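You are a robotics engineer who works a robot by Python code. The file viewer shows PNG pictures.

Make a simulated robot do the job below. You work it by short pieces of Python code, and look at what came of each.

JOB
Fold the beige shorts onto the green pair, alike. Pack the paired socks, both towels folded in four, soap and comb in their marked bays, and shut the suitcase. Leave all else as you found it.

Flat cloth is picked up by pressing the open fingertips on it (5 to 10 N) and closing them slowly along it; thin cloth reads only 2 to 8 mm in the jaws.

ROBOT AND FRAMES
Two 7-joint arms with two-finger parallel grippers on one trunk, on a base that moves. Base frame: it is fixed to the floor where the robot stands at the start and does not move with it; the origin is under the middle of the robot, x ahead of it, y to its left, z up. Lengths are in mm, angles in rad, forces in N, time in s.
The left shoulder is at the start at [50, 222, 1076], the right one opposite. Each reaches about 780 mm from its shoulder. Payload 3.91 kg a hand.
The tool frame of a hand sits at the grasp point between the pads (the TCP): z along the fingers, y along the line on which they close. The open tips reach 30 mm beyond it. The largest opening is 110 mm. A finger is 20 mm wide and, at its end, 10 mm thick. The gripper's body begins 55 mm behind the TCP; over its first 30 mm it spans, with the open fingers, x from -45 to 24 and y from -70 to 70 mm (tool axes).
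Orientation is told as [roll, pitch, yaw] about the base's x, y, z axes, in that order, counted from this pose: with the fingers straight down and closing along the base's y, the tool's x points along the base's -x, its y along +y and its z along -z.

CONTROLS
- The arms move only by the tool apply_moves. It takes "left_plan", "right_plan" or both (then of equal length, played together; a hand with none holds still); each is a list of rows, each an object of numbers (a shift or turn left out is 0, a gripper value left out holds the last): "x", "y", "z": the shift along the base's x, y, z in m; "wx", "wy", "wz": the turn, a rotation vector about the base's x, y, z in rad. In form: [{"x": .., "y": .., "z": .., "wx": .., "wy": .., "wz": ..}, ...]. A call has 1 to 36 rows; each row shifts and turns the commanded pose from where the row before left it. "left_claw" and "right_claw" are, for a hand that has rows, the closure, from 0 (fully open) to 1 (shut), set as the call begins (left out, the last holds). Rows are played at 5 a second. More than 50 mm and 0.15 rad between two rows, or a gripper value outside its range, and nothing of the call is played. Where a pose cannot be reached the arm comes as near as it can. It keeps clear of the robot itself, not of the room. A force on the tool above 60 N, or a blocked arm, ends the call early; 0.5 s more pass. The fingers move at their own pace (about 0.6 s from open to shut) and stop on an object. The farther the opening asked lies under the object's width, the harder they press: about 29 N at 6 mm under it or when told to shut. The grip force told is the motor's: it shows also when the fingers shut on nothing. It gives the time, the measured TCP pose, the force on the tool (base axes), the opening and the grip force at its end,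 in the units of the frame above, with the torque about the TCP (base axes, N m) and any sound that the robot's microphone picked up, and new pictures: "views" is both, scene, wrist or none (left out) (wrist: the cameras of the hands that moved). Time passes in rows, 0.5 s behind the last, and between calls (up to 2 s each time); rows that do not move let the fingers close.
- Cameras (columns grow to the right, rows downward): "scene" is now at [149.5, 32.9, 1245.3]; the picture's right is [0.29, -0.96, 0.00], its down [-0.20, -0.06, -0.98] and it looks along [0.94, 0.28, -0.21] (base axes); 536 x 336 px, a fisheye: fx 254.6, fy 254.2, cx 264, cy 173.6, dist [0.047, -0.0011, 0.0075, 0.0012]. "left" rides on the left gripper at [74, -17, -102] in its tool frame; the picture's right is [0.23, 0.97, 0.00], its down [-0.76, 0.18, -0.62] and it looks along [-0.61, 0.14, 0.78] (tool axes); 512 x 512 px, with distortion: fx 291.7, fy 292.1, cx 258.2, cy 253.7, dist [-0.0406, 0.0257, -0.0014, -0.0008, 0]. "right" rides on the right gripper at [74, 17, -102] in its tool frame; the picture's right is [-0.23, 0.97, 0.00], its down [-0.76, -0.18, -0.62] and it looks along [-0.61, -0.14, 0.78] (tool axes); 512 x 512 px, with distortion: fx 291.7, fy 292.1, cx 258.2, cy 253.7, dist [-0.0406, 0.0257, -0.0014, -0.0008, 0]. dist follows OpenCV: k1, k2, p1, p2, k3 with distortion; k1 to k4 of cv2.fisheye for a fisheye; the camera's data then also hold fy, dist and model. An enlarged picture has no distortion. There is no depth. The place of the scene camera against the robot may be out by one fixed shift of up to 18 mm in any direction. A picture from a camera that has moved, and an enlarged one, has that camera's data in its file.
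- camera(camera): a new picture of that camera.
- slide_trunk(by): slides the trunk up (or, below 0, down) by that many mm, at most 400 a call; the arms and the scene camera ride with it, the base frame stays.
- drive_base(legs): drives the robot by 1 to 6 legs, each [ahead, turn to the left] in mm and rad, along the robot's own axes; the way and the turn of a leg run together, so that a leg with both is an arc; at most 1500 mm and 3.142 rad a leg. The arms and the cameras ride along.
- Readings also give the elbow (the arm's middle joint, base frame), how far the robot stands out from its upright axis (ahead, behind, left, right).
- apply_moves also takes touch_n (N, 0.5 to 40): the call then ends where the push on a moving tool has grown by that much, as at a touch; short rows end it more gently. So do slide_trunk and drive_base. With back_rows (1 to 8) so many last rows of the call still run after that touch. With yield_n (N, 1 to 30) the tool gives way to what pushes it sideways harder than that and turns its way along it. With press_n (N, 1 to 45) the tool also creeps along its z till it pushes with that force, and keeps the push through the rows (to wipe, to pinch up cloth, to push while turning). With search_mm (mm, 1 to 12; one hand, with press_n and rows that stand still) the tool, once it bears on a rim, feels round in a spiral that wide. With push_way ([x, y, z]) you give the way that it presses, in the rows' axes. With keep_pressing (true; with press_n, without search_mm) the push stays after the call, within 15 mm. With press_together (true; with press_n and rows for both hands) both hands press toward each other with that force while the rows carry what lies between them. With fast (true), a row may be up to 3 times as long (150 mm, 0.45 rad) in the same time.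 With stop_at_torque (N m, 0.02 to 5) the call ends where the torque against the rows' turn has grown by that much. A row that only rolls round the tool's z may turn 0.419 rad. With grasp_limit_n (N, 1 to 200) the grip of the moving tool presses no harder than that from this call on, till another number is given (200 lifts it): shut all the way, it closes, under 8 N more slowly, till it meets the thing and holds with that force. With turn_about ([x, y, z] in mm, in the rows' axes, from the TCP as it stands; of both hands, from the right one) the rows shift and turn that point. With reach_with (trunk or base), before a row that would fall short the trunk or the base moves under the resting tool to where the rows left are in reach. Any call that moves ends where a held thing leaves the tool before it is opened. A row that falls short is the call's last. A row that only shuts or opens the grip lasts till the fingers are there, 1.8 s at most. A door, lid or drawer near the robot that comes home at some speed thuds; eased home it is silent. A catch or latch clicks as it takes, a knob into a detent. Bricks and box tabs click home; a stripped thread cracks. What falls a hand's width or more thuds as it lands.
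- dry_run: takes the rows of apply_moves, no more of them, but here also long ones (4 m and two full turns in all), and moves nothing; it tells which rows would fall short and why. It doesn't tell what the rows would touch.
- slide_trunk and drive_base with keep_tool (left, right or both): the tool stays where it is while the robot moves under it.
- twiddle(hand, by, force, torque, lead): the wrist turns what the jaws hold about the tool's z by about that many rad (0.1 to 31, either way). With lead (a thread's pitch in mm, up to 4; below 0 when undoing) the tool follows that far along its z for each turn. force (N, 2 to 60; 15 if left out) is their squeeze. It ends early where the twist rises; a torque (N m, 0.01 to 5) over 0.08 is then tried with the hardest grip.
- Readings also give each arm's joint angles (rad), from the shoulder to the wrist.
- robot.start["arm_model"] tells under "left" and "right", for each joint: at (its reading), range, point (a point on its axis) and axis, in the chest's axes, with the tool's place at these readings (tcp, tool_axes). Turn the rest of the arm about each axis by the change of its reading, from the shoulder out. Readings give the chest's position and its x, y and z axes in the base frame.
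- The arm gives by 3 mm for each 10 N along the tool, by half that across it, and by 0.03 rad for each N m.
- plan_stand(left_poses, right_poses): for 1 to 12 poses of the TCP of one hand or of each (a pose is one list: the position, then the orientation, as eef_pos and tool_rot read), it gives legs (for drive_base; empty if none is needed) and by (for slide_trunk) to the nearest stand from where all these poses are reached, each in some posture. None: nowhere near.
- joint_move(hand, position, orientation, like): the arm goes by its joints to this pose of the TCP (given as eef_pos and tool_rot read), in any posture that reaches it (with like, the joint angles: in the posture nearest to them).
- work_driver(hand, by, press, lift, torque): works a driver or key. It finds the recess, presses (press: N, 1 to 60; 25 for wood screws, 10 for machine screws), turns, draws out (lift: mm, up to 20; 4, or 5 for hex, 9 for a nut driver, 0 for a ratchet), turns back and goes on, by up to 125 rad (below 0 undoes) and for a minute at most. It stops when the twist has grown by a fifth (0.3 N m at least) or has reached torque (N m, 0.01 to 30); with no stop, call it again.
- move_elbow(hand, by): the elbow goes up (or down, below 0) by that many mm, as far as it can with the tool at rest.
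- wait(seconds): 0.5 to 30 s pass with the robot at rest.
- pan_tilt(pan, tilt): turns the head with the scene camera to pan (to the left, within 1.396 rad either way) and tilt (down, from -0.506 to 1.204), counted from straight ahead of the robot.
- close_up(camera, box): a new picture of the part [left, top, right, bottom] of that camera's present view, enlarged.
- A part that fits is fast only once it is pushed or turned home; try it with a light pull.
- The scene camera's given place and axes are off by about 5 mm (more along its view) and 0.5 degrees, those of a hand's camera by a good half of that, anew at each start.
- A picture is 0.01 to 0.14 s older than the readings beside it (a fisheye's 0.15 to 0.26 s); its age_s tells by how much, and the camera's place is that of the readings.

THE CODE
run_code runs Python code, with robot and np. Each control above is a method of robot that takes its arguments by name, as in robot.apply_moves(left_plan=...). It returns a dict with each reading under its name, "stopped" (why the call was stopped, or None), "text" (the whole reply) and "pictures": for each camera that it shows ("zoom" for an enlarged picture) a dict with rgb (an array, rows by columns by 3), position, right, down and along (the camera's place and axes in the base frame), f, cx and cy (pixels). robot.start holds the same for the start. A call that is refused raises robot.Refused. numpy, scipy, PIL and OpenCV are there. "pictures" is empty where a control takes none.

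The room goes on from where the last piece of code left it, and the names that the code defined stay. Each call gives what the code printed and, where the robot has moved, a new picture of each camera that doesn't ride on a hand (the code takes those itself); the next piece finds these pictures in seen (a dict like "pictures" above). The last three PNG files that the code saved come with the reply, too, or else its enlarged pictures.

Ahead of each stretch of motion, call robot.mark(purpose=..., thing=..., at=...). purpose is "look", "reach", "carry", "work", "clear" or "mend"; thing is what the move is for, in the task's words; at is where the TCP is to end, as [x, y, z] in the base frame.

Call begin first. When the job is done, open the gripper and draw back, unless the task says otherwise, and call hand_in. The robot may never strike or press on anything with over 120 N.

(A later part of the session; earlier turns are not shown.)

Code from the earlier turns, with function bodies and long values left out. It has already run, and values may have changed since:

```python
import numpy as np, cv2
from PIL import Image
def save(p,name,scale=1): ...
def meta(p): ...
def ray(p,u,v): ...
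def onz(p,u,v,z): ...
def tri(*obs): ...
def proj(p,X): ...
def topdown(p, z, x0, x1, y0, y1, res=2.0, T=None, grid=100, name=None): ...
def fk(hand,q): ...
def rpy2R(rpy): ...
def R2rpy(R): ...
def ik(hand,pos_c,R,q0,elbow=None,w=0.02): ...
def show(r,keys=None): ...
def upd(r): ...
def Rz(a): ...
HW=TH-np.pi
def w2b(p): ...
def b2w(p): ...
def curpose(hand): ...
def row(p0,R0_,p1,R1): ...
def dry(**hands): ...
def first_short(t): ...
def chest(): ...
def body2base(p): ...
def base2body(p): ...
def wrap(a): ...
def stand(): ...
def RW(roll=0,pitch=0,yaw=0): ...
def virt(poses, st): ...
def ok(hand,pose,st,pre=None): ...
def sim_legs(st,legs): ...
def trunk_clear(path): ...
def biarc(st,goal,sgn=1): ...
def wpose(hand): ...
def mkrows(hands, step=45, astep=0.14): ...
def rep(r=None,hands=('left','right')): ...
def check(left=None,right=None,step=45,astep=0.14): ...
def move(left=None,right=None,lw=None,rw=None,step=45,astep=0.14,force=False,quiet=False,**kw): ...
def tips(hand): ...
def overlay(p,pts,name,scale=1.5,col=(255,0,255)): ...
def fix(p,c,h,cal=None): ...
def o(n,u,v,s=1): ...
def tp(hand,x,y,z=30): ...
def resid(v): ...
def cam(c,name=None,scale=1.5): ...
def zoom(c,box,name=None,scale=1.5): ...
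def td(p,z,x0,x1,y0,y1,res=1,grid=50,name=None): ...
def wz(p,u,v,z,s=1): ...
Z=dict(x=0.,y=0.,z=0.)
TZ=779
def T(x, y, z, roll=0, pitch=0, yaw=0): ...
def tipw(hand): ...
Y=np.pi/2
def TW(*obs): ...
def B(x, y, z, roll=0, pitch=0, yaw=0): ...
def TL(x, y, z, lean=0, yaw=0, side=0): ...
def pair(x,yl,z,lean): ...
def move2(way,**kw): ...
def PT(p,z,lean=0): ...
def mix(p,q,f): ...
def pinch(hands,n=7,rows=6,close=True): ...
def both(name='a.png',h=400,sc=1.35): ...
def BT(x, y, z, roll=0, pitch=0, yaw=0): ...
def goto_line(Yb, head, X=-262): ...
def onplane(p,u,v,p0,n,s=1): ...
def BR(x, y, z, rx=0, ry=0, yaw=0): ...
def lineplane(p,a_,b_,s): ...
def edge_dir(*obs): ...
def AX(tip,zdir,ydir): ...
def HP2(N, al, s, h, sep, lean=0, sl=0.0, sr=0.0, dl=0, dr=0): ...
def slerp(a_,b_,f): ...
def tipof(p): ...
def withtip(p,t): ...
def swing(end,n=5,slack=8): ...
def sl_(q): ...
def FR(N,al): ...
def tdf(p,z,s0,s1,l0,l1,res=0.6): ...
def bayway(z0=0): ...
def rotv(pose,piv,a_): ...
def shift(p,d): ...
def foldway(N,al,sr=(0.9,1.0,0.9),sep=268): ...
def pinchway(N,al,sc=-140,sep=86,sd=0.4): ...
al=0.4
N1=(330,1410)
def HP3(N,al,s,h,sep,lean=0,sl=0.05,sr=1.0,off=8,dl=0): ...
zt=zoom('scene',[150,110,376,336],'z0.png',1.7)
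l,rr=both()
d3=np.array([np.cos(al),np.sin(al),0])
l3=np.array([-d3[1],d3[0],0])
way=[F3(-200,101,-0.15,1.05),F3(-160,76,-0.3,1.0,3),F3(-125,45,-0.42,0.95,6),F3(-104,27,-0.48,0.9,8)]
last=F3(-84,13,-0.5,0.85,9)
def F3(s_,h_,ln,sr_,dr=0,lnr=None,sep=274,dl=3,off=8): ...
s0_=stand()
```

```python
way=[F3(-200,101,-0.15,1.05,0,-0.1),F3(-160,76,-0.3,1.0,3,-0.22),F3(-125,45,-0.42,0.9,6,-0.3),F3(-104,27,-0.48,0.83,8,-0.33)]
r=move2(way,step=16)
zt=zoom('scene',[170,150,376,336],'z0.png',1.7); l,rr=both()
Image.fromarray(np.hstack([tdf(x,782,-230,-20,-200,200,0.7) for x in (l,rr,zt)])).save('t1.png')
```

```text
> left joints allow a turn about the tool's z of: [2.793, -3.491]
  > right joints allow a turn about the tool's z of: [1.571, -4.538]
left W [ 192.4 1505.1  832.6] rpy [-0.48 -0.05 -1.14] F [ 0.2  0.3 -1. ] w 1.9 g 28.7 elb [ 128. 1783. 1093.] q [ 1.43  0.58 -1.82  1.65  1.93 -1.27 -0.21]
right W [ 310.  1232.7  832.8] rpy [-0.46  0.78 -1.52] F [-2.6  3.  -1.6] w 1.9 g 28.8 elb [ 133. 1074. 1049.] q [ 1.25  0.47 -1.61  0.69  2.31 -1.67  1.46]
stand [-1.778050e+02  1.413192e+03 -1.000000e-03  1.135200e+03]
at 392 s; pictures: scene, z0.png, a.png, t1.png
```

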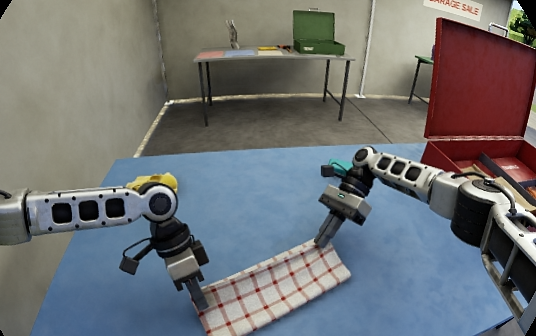

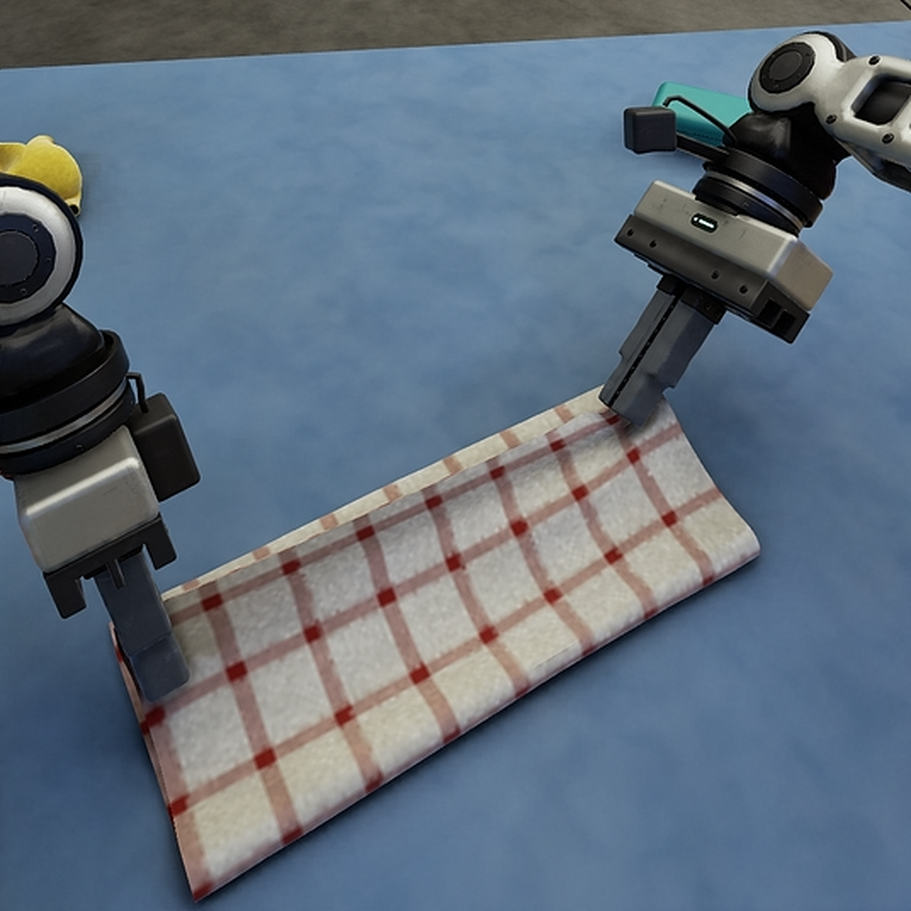

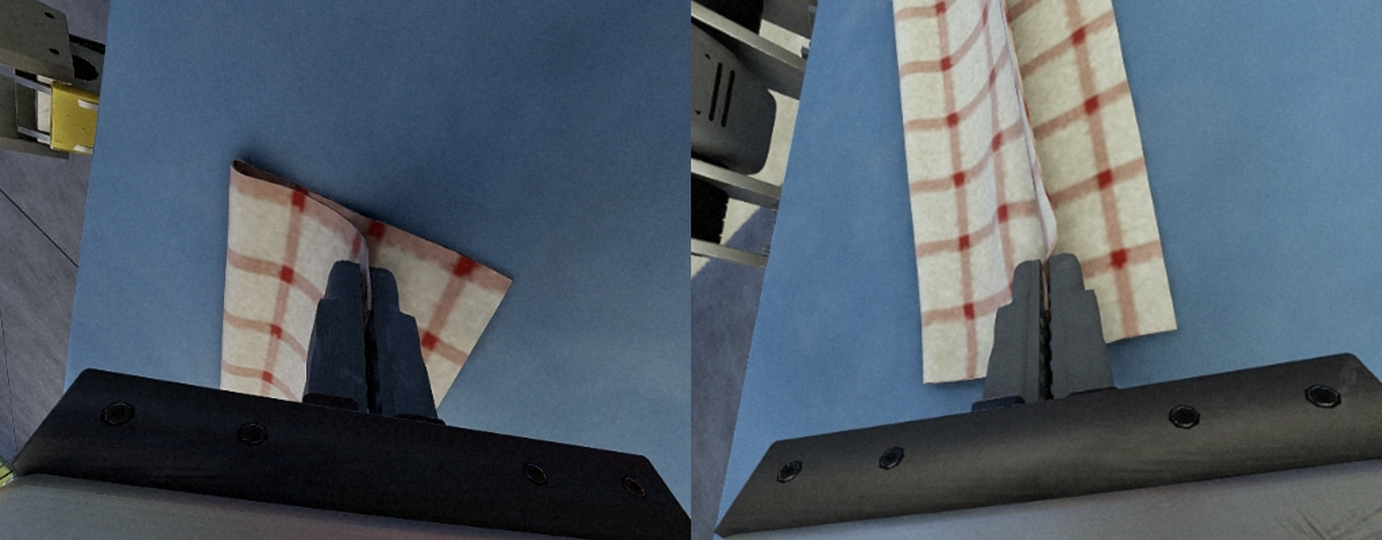

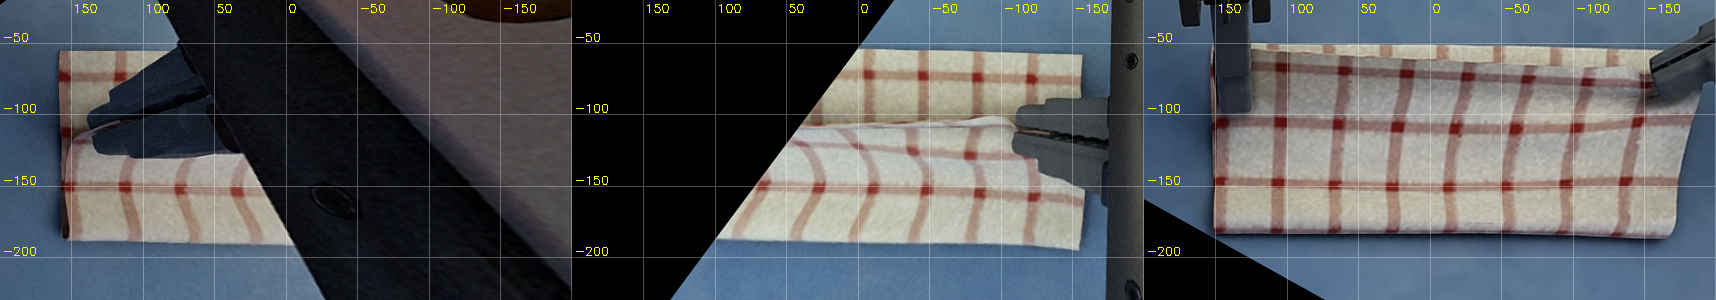

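```python
r=move2([F3(-84,13,-0.52,0.77,10,-0.33)],step=12,quiet=True)
l0,r0=both('b.png')
L0,R0_=wpose('left'),wpose('right'); zL=Rz(-HW)@L0[1][:,2]; zR=Rz(-HW)@R0_[1][:,2]
r=move([shift(L0,np.array([0,0,5.]))],[shift(R0_,np.array([0,0,4.]))],lw=24,rw=24,step=1.7,quiet=True)
robot.mark(purpose='clear',thing='checked towel',at=w2b([230,1530,910]).tolist())
E=F3(-70,105,-0.1,0.5,0,0,sep=330)
r=move([shift(L0,-25*zL+[0,0,5]),E[0]],[shift(R0_,-35*zR+[0,0,4]-6*d3),E[1]],step=[14,35])
zt=zoom('scene',[170,150,376,336],'z0.png',1.7); l,rr=both()
Image.fromarray(np.hstack([tdf(x,783,-230,-20,-200,200,0.7) for x in (l,rr,zt)])).save('t1.png')
```

```text
> left joints allow a turn about the tool's z of: [2.967, -2.967]
  > right joints allow a turn about the tool's z of: [1.745, -4.712]
left W [ 202.7 1539.2  914.5] rpy [-0.1  -0.04 -1.17] F [0.5 4.5 0.1] w 23.9 g 0.1 elb [ 109. 1816. 1160.] q [ 1.7   0.72 -1.83  1.98  1.69 -1.32  0.06]
right W [ 333.9 1220.1  918.3] rpy [ 0.01  0.5  -1.17] F [-0.5  0.  -2.7] w 23.9 g 0.1 elb [ 110. 1012. 1122.] q [ 1.52  0.71 -1.66  1.23  2.09 -1.4   1.61]
stand [-1.773730e+02  1.413309e+03 -1.000000e-03  1.135000e+03]
at 396 s; pictures: scene, z0.png, a.png, t1.png
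```

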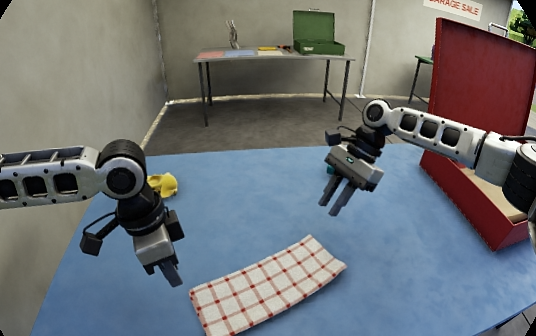

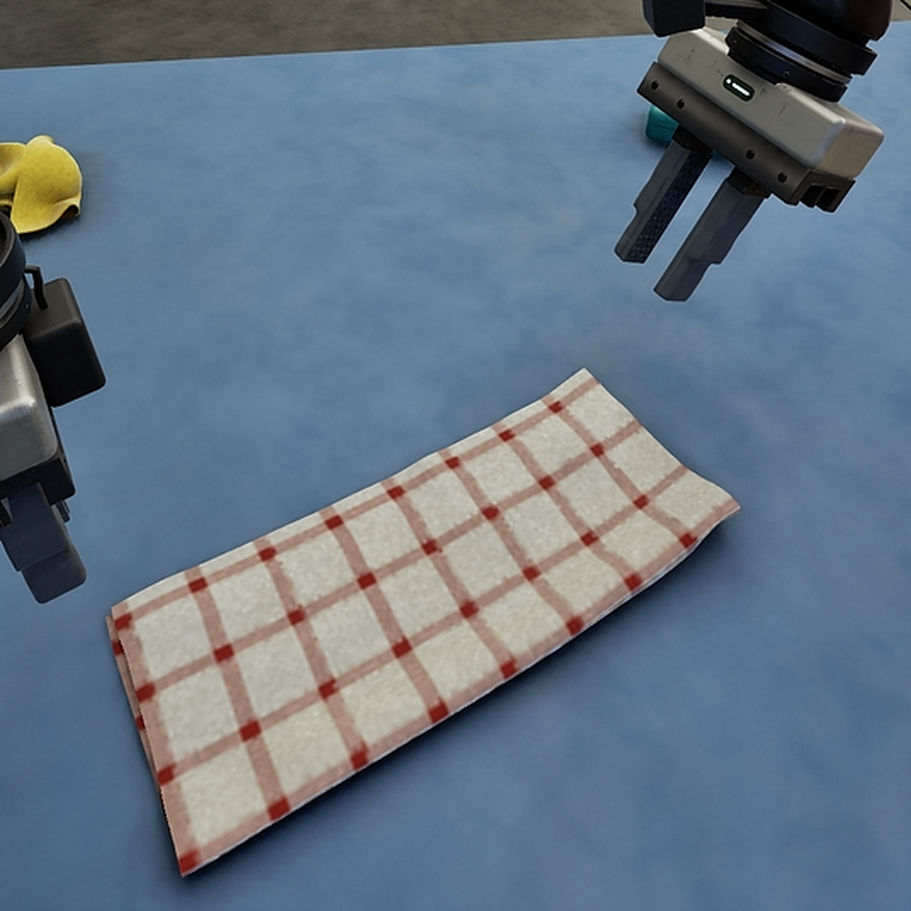

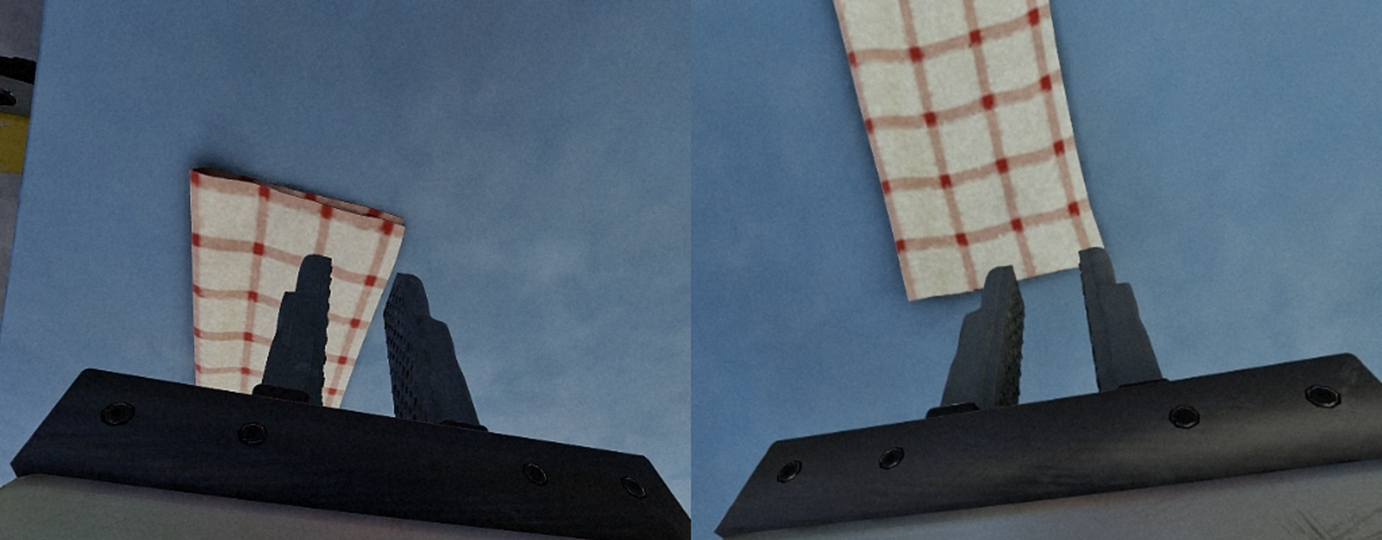

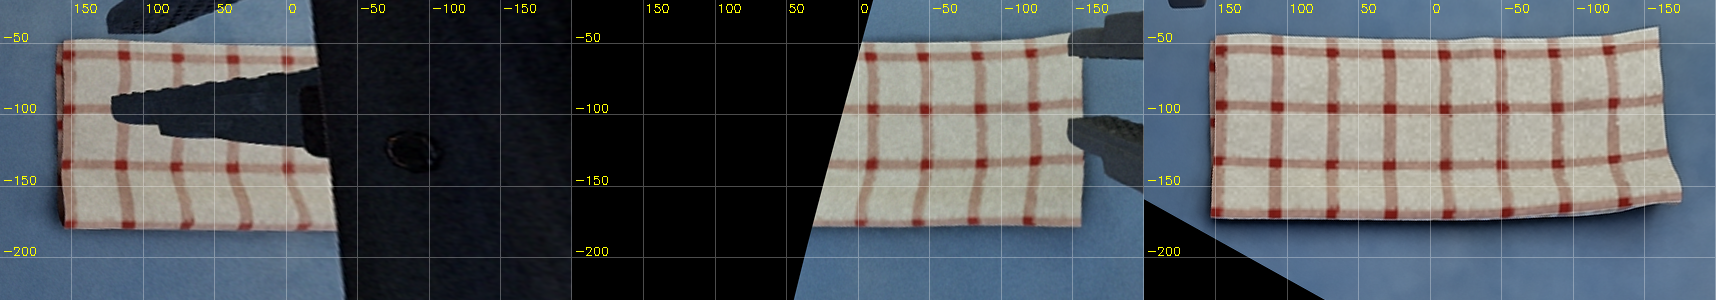

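```python
zk=zoom('scene',[285,225,355,295],'z.png',1.6); zr=zoom('right',[140,110,340,250],'zr.png',1.7); zl=zoom('left',[130,100,320,200],'zl.png',1.7)
print(sl_(TW((zt,738,508,1.7),(rr,909-691,301,1.35))[0]),sl_(TW((zt,585,368,1.7),(rr,1103-691,246,1.35))[0]),sl_(TW((zt,181,874,1.7),(l,191,170,1.35))[0]))
```

```text
[-168.3 -157.9   27.3] [ -45.8 -149.8   18.1] [-174.8  155.6   10.6]
at 396 s; pictures: z.png, zr.png, zl.png
```

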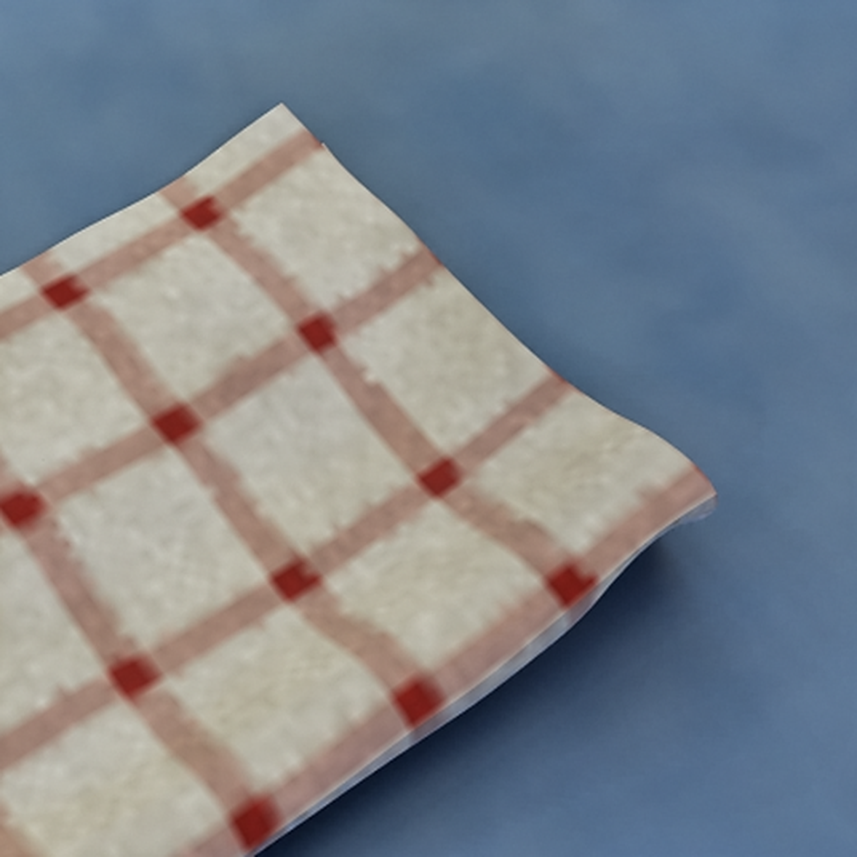

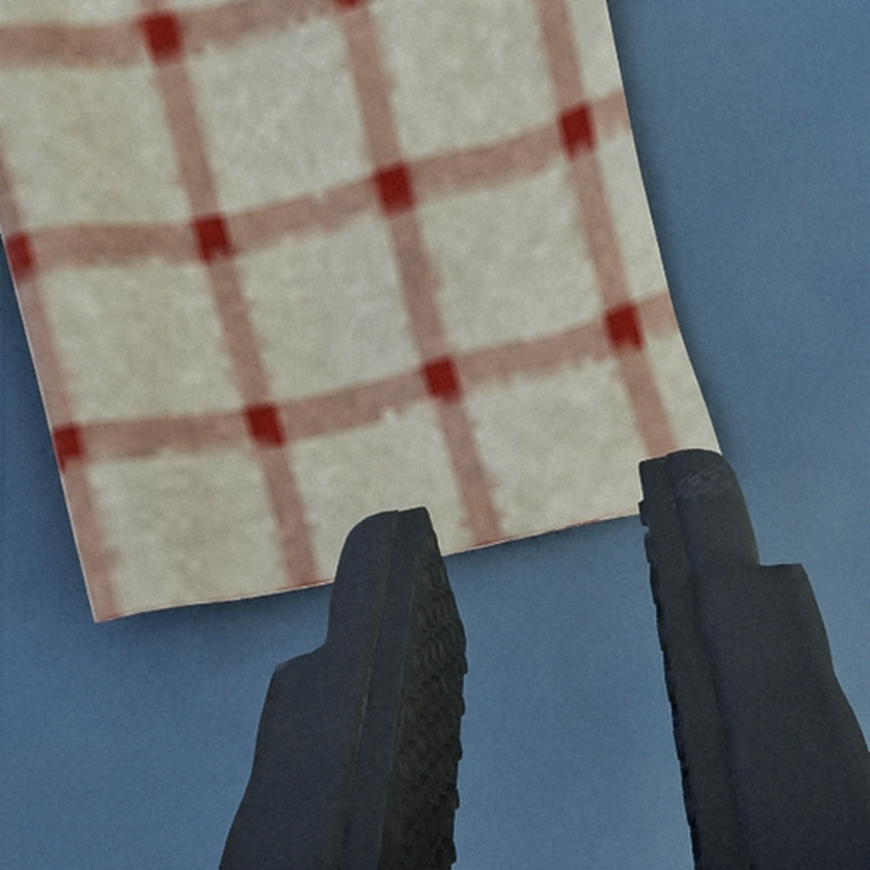

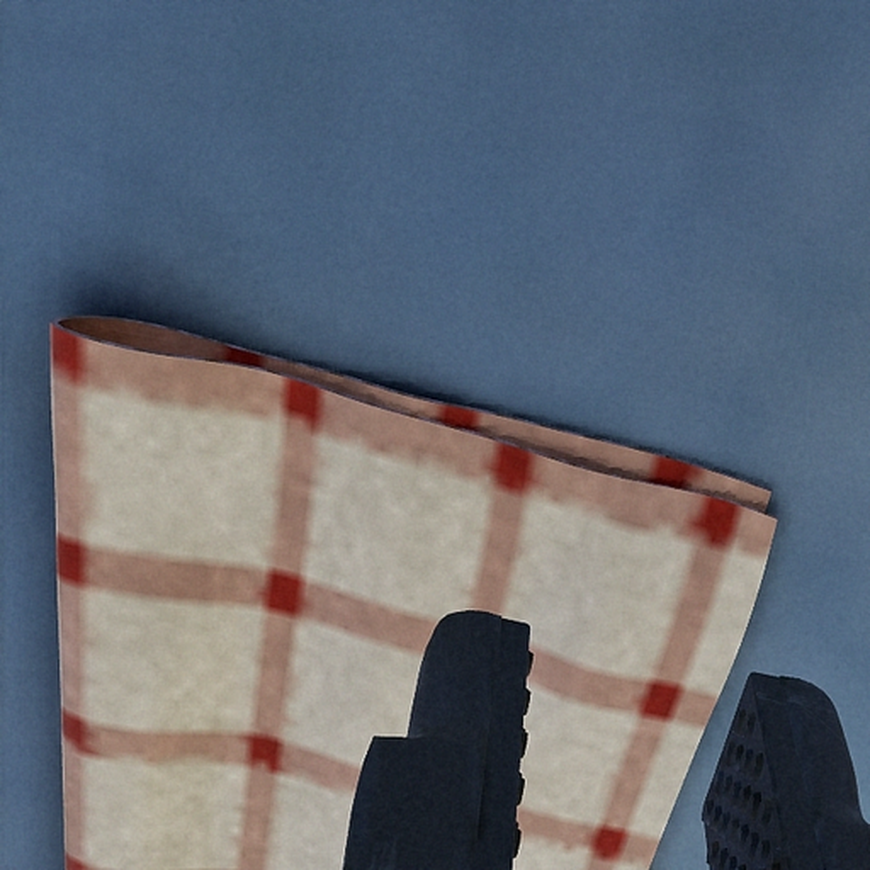

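```python
M=np.array(N1)-112*d3[:2]+1*l3[:2]; a2=al-Y; print(M)
s0_=stand()
def pw(sep,sl,sr): return [HP2(M,a2+0.8,0,110,290,0,0.2,0.3),HP2(M,a2+0.25,0,85,190,0,sl,sr),HP2(M,a2,0,50,120,0,sl,sr),HP2(M,a2,0,3,sep,0,sl,sr),HP2(M,a2,0,170,sep,0,sl,sr)]
for st in [(s0_[0],s0_[1],0,1135),(-250,1413,0,1135),(-250,1413,-0.4,1135)]:
  for sep,sl,sr in [(88,0.25,0.25),(88,0.15,0.35),(88,0.35,0.35)]:
    w_=pw(sep,sl,sr); print(st,sep,sl,sr,dry(left=virt([x[0] for x in w_],st),right=virt([x[1] for x in w_],st))[:230])
```

```text
[ 226.45175033 1367.30620666]
(np.float64(-177.373), np.float64(1413.309), 0, 1135) 88 0.25 0.25 every row is in reach
(np.float64(-177.373), np.float64(1413.309), 0, 1135) 88 0.15 0.35 every row is in reach
(np.float64(-177.373), np.float64(1413.309), 0, 1135) 88 0.35 0.35 every row is in reach
(-250, 1413, 0, 1135) 88 0.25 0.25 every row is in reach
(-250, 1413, 0, 1135) 88 0.15 0.35 every row is in reach
(-250, 1413, 0, 1135) 88 0.35 0.35 left hand would fall short: row 3, 4, 5 (row 3: the arm is stretched; short by 49.0 mm and 0.227 rad; another posture of the arm reaches the last pose; with reach_with the robot looks for a place from which the rows are in reach)
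(-250, 1413, -0.4, 1135) 88 0.25 0.25 every row is in reach
(-250, 1413, -0.4, 1135) 88 0.15 0.35 every row is in reach
(-250, 1413, -0.4, 1135) 88 0.35 0.35 every row is in reach
at 396 s; pictures: scene
```

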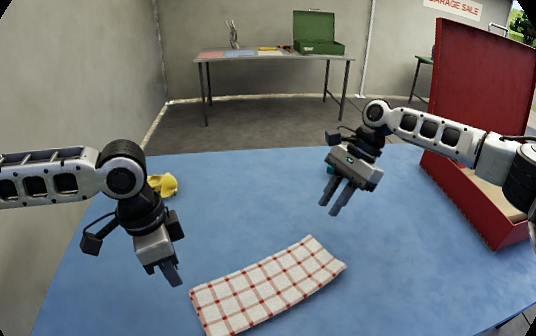

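```python
robot.mark(purpose='reach',thing='checked towel, its middle line',at=w2b([M[0],M[1],812]).tolist())
cur=(wpose('left'),wpose('right')); e_=HP2(M,a2,0,32,90,0,0.25,0.25)
def mixway(cur,e_,ref,f): return tuple(withtip(slerp(cur[i],e_[i],f),tipof(ref[i])) for i in (0,1))
way=[mixway(cur,e_,HP2(M,a2+0.85,0,100,270),0.5),mixway(cur,e_,HP2(M,a2+0.25,0,70,170),0.9),e_]
r=move2(way,lw=62,rw=62,step=35)
l,rr=both()
Image.fromarray(np.hstack([topdown(x,783,-170,170,-100,100,0.5,T=FR(M,a2),grid=50) for x in (l,rr)])).save('t0.png')
```

```text
> left joints allow a turn about the tool's z of: [1.222, -5.061]
  > right joints allow a turn about the tool's z of: [2.443, -4.712]
left W [ 274.3 1388.5  839.5] rpy [ 0.   -0.24 -2.74] F [-0.2  7.9  0.6] w 62.0 g 0.0 elb [ 167. 1644. 1089.] q [ 1.43  0.1  -1.74  1.16  1.76 -1.38 -1.71]
right W [ 178.3 1347.2  840.3] rpy [-0.   -0.25  0.4 ] F [-0.8  0.4  0.8] w 62.0 g 0.2 elb [ 136. 1054. 1112.] q [ 1.51  0.54 -1.92  2.13  1.06 -1.22  1.33]
stand [-1.778050e+02  1.413192e+03 -1.000000e-03  1.135500e+03]
at 399 s; pictures: scene, a.png, t0.png
```

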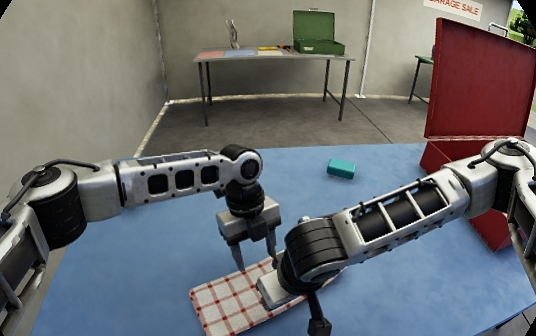

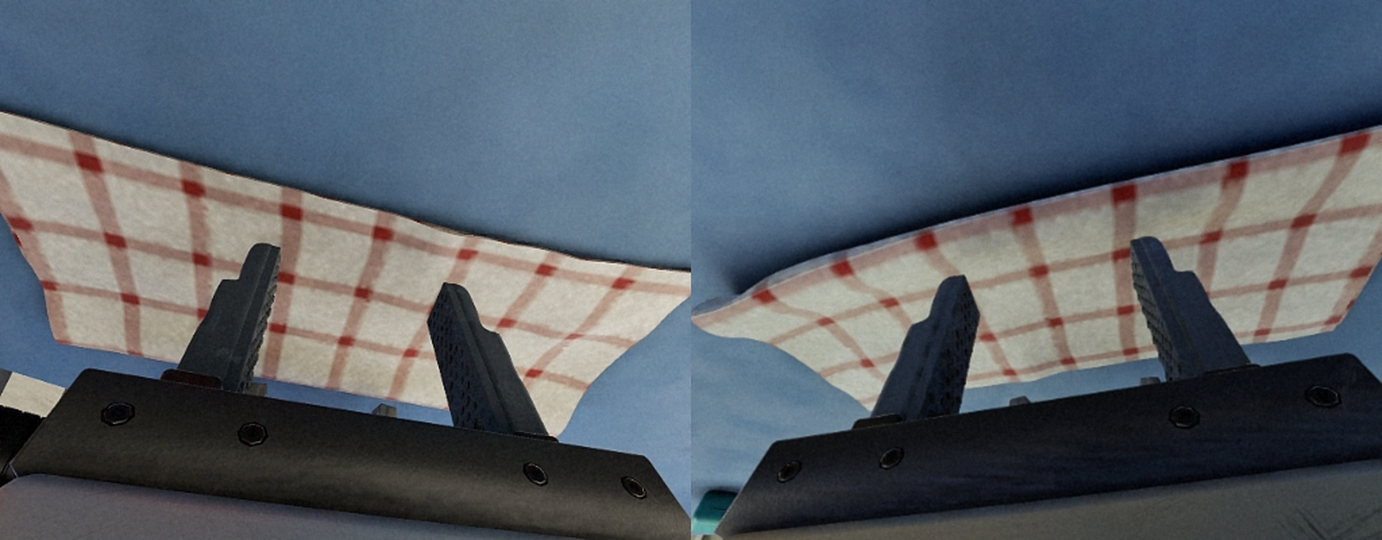

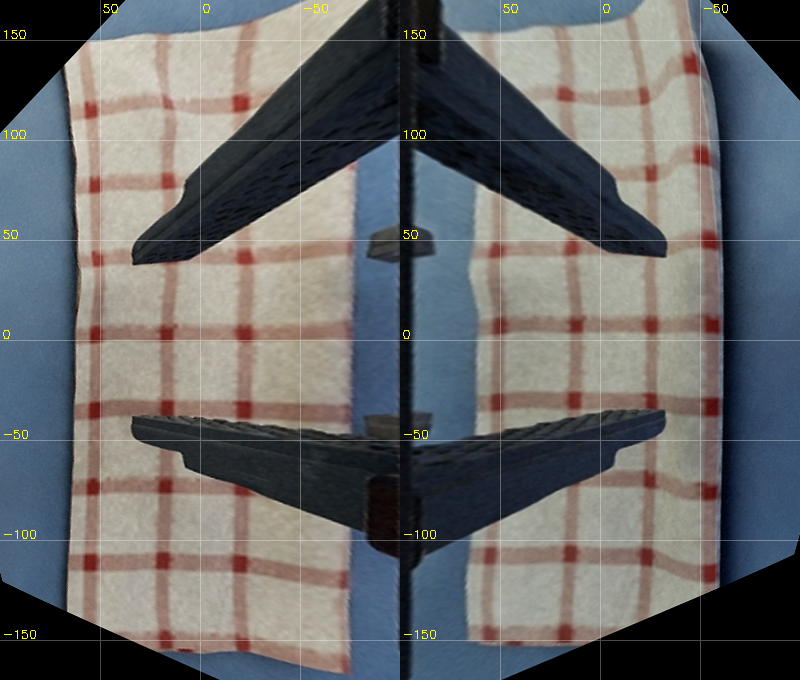

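```python
r=move2([HP2(M,a2,0,11,88,0,0.22,0.22)],step=20,quiet=True)
pinch(['left','right'],n=7)
zl=zoom('left',[150,90,390,330],'zl.png',1.5); zr=zoom('right',[130,90,370,330],'zr.png',1.5)
```

```text
pressed {'left': ([267.2, 1383.7, 5.4], 0.4, 7.4), 'right': ([185.7, 1350.0, 5.0], 1.8, 7.1)}
  > left joints allow a turn about the tool's z of: [1.222, -4.712]
  > right joints allow a turn about the tool's z of: [2.793, -4.712]
left W [ 272.5 1385.8  813.7] rpy [ 0.   -0.22 -2.75] F [-1.8  8.   7.5] w 10.8 g 28.9 elb [ 165. 1639. 1074.] q [ 1.38  0.08 -1.75  1.13  1.7  -1.34 -1.72]
right W [ 180.2 1348.3  813.2] rpy [ 0.   -0.23  0.4 ] F [1.4 2.8 7.7] w 4.0 g 8.2 elb [ 136. 1059. 1095.] q [ 1.44  0.52 -1.94  2.07  1.02 -1.18  1.3 ]
stand [-1.783730e+02  1.413409e+03 -1.000000e-03  1.135400e+03]
at 409 s; pictures: scene, zl.png, zr.png
```

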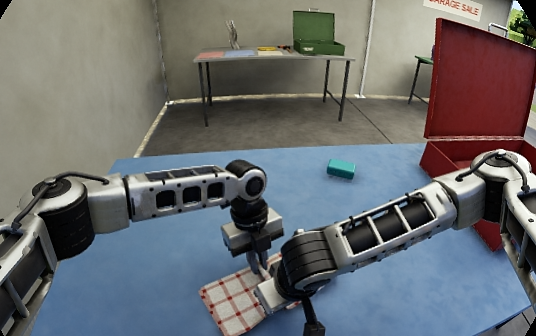

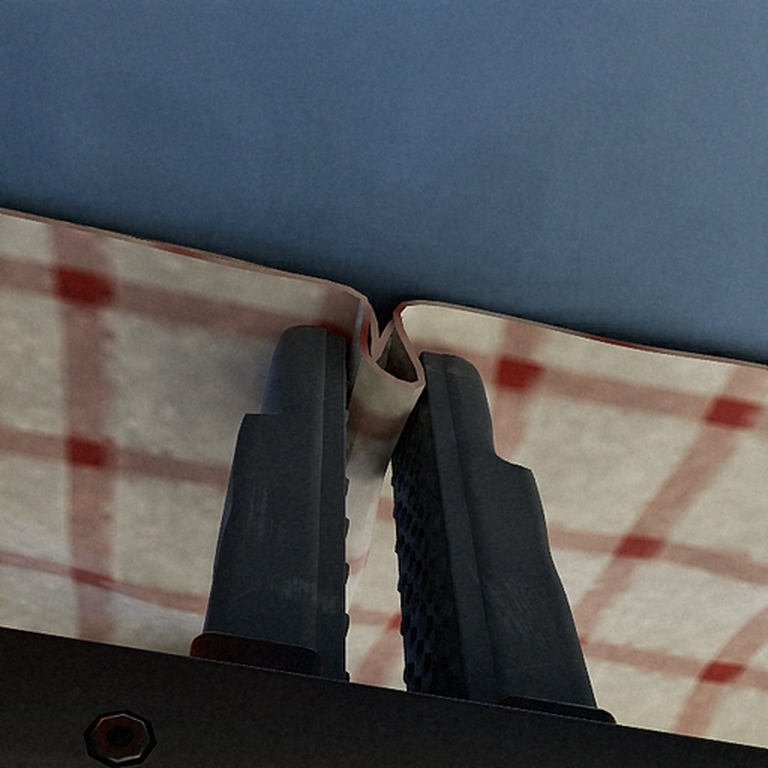

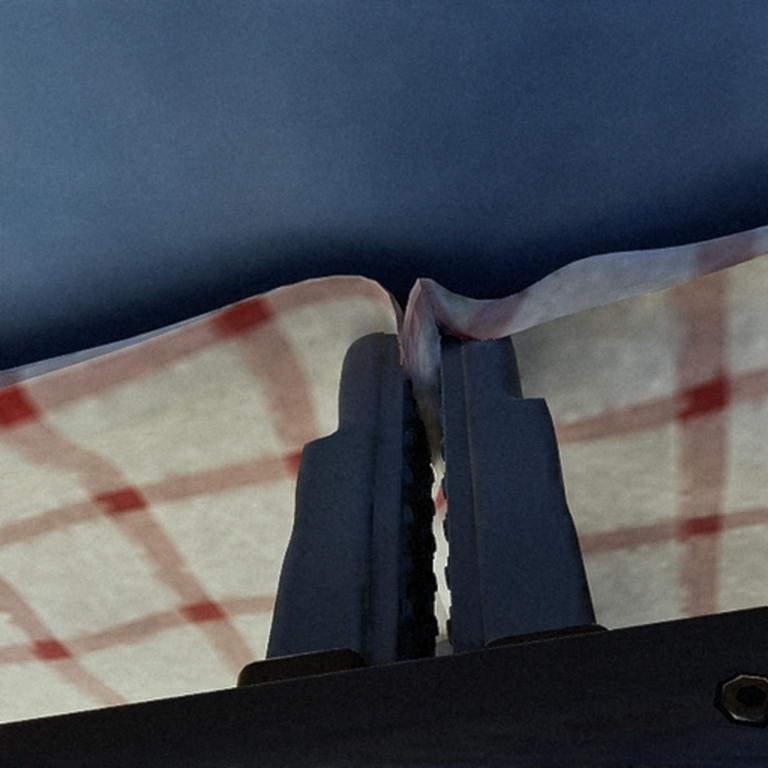

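```python
robot.mark(purpose='mend',thing='checked towel, inner ply loose in the left jaws',at=w2b(wpose('left')[0]).tolist())
u2=np.array([np.cos(a2),np.sin(a2),0])
L0=wpose('left')
r=move([shift(L0,np.array([0,0,8.])),shift(L0,np.array([0,0,8.])-5*u2),shift(L0,np.array([0,0,3.])-5*u2)],None,lw=28,step=[4,5,5],quiet=True)
zl0=zoom('left',[150,90,390,330],'zl0.png',1.5)
pinch(['left'],n=7,rows=4)
rep(None,['right'])
zl=zoom('left',[150,90,390,330],'zl.png',1.5); zr=zoom('right',[130,90,370,330],'zr.png',1.5)
```

```text
pressed {'left': ([265.3, 1388.2, 5.3], 1.9, 9.2)}
  > left joints allow a turn about the tool's z of: [1.222, -4.712]
left W [ 271.7 1390.2  813.7] rpy [ 0.01 -0.22 -2.75] F [-1.4  6.2  9.1] w 10.8 g 27.8 elb [ 164. 1645. 1073.] q [ 1.37  0.1  -1.74  1.15  1.7  -1.34 -1.71]
stand [-1.783730e+02  1.413409e+03 -1.000000e-03  1.135400e+03]
right W [ 180.1 1348.2  813.2] rpy [ 0.   -0.23  0.4 ] F [0.8 3.3 5.6] w 4.0 g 8.3 elb [ 136. 1059. 1095.] q [ 1.44  0.52 -1.94  2.07  1.02 -1.18  1.3 ]
stand [-1.783730e+02  1.413409e+03 -1.000000e-03  1.135400e+03]
at 414 s; pictures: scene, zl0.png, zl.png, zr.png
```

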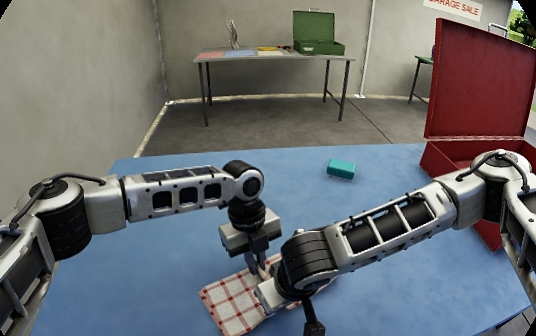

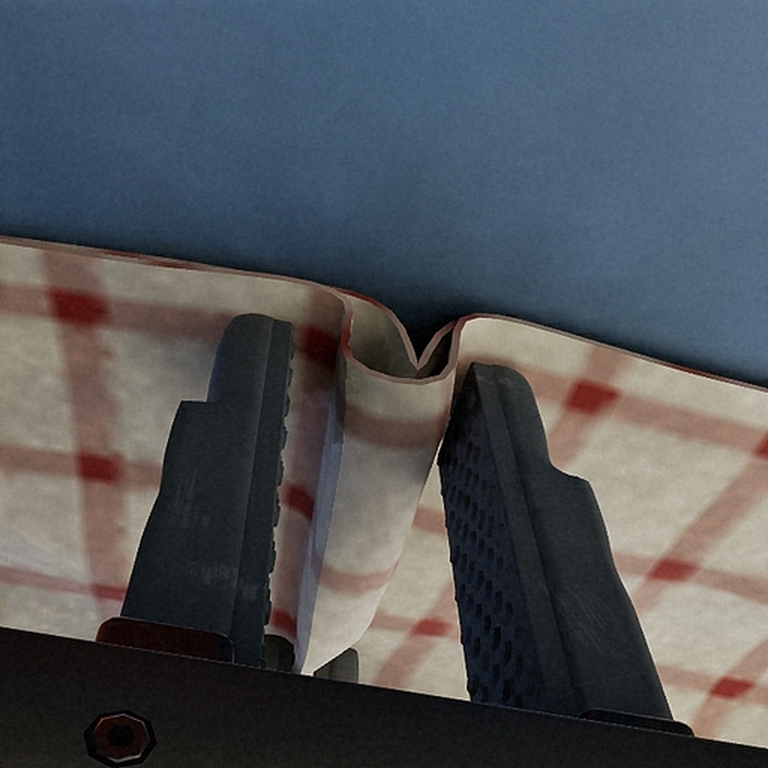

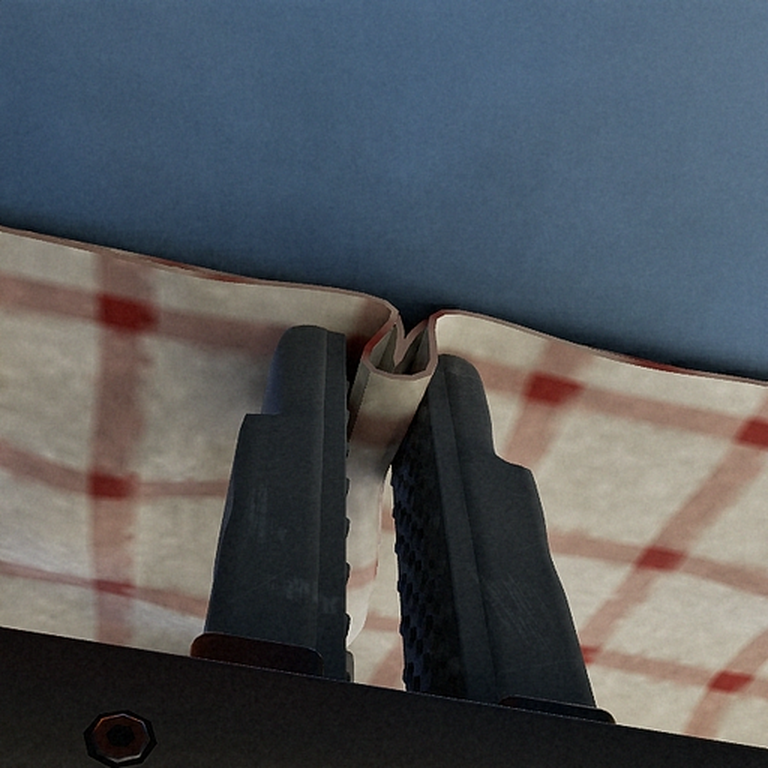

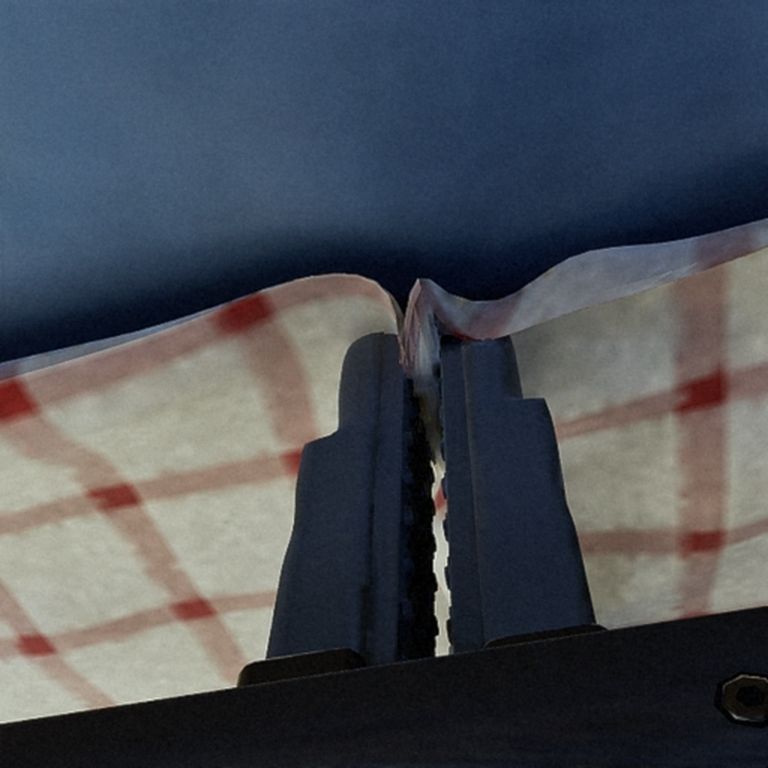

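```python
r=upd(robot.apply_moves(left_plan=[Z]*5,left_claw=0.99,grasp_limit_n=200)); rep(r)
zl=zoom('left',[200,140,340,280],'zl.png',1.5)
```

```text
> left joints allow a turn about the tool's z of: [1.222, -4.712]
left W [ 271.7 1390.2  813.7] rpy [ 0.01 -0.22 -2.75] F [-0.9  6.6  8.3] w 10.8 g 28.6 elb [ 164. 1645. 1073.] q [ 1.37  0.1  -1.74  1.15  1.69 -1.34 -1.71]
right W [ 180.2 1348.2  813.2] rpy [ 0.   -0.23  0.4 ] F [0.7 3.3 6.7] w 4.0 g 7.4 elb [ 136. 1059. 1095.] q [ 1.44  0.52 -1.94  2.07  1.02 -1.18  1.3 ]
stand [-1.784710e+02  1.413429e+03 -1.000000e-03  1.135400e+03]
at 415 s; pictures: scene, zl.png
```

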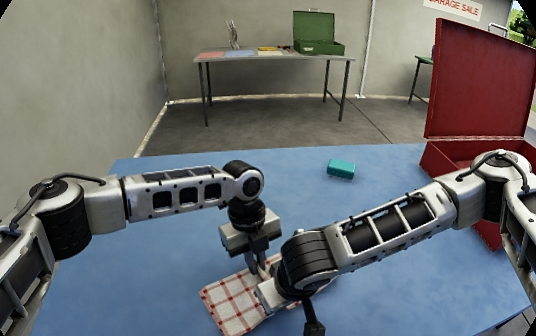

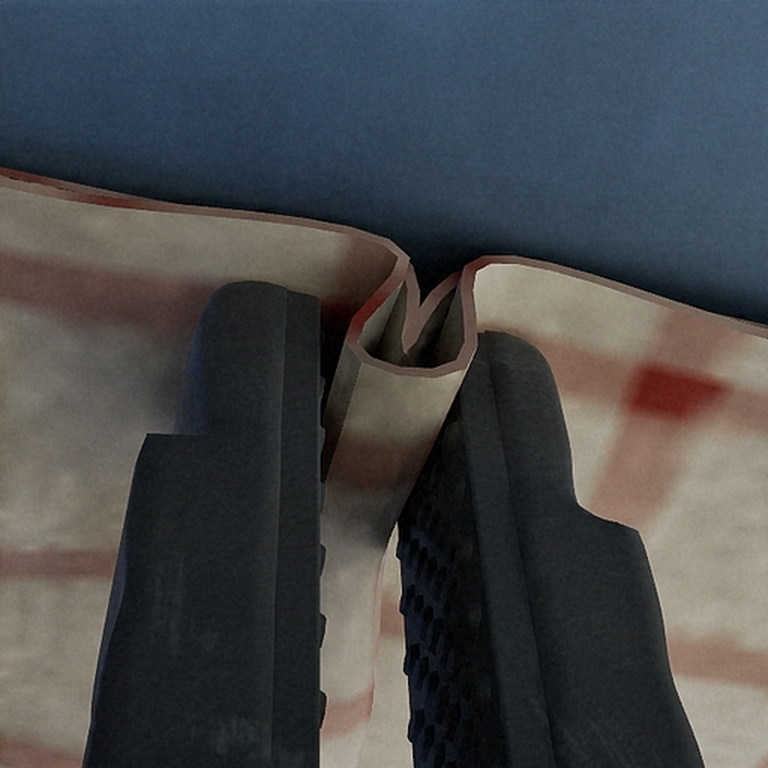

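```python
L0,R0_=wpose('left'),wpose('right'); up=np.array([0,0,1.])
robot.mark(purpose='work',thing='checked towel, second fold',at=w2b(L0[0]+55*up).tolist())
r=move([shift(L0,55*up+3*u2)],[shift(R0_,55*up)],step=12)
l,rr=both()
zl=zoom('left',[150,60,390,300],'zl.png',1.7); zk=zoom('scene',[190,216,330,336],'z.png',1.5)
```

```text
> left joints allow a turn about the tool's z of: [1.222, -4.712]
  > right joints allow a turn about the tool's z of: [2.269, -4.538]
left W [ 272.5 1388.4  865.2] rpy [ 0.   -0.22 -2.74] F [-0.8  7.8  0.4] w 10.8 g 27.6 elb [ 168. 1651. 1097.] q [ 1.45  0.12 -1.68  1.22  1.73 -1.43 -1.66]
right W [ 179.7 1347.4  865.2] rpy [ 0.   -0.22  0.4 ] F [ 0.5  1.5 -1.3] w 4.0 g 8.1 elb [ 135. 1050. 1122.] q [ 1.54  0.55 -1.86  2.15  1.16 -1.26  1.28]
stand [-1.77589e+02  1.41325e+03 -1.00000e-03  1.13540e+03]
at 416 s; pictures: scene, a.png, zl.png, z.png
```

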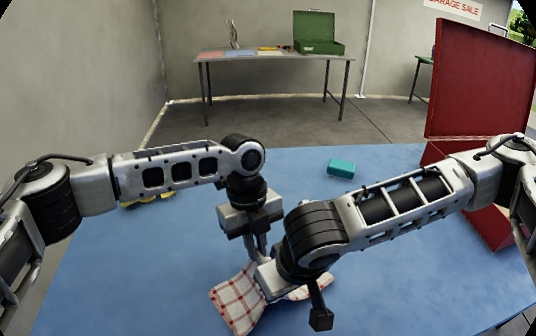

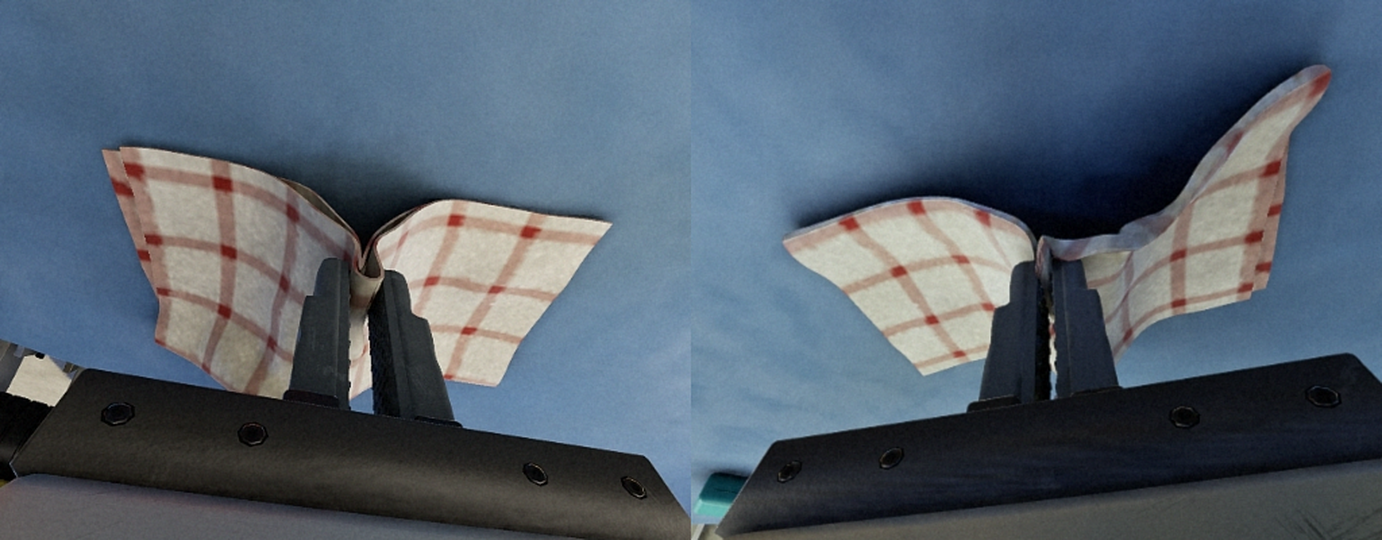

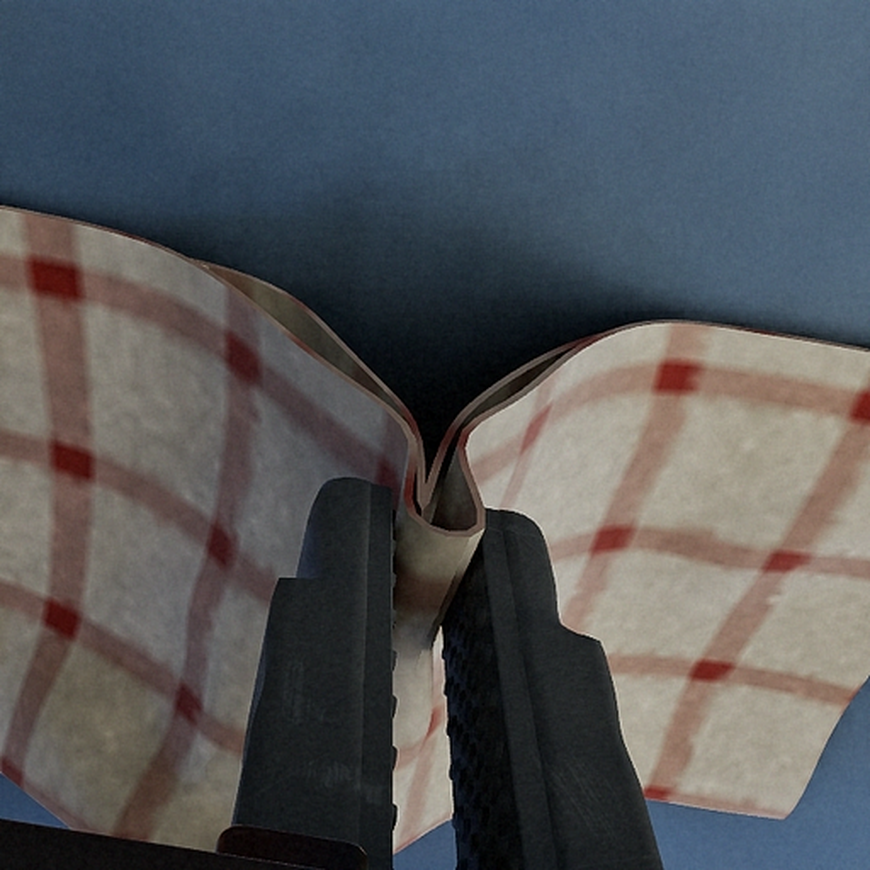

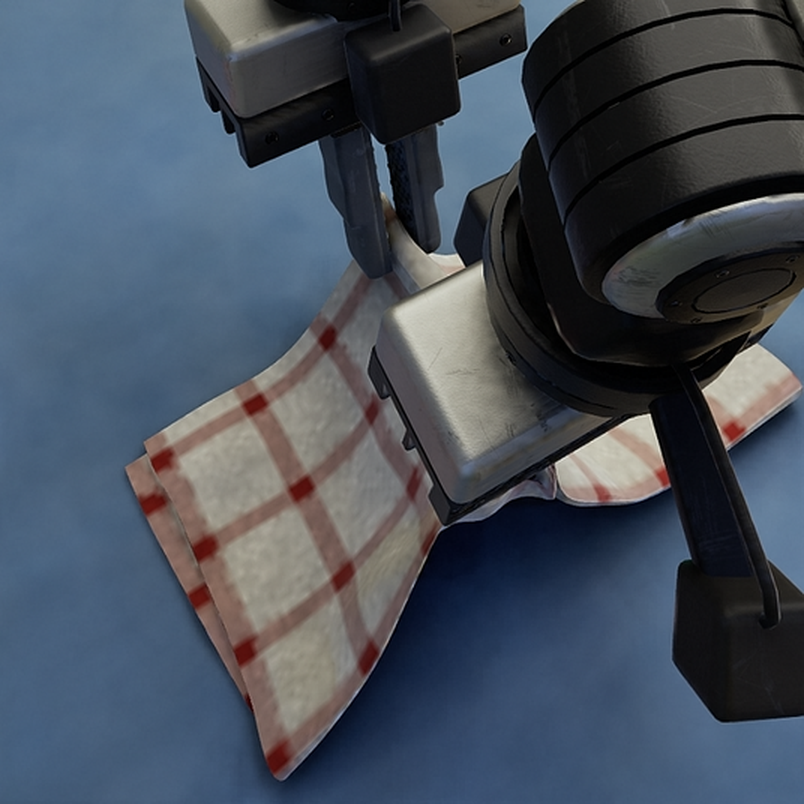

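```python
L0,R0_=wpose('left'),wpose('right')
r=move([shift(L0,50*up)],[shift(R0_,50*up)],step=12)
l,rr=both()
zl=zoom('left',[170,90,370,290],'zl.png',1.7); zk=zoom('scene',[190,196,330,336],'z.png',1.5)
```

```text
> left joints allow a turn about the tool's z of: [1.396, -5.061]
  > right joints allow a turn about the tool's z of: [1.745, -4.189]
left W [ 272.2 1388.5  915.4] rpy [ 0.   -0.22 -2.74] F [-1.3  8.1  0.5] w 10.8 g 27.7 elb [ 170. 1656. 1123.] q [ 1.52  0.14 -1.63  1.26  1.77 -1.51 -1.63]
right W [ 179.6 1347.5  915.1] rpy [ 0.   -0.22  0.4 ] F [ 1.1  1.9 -1.2] w 4.0 g 7.1 elb [ 133. 1047. 1152.] q [ 1.64  0.57 -1.78  2.18  1.3  -1.32  1.25]
stand [-1.77785e+02  1.41329e+03 -1.00000e-03  1.13940e+03]
at 418 s; pictures: scene, a.png, zl.png, z.png
```

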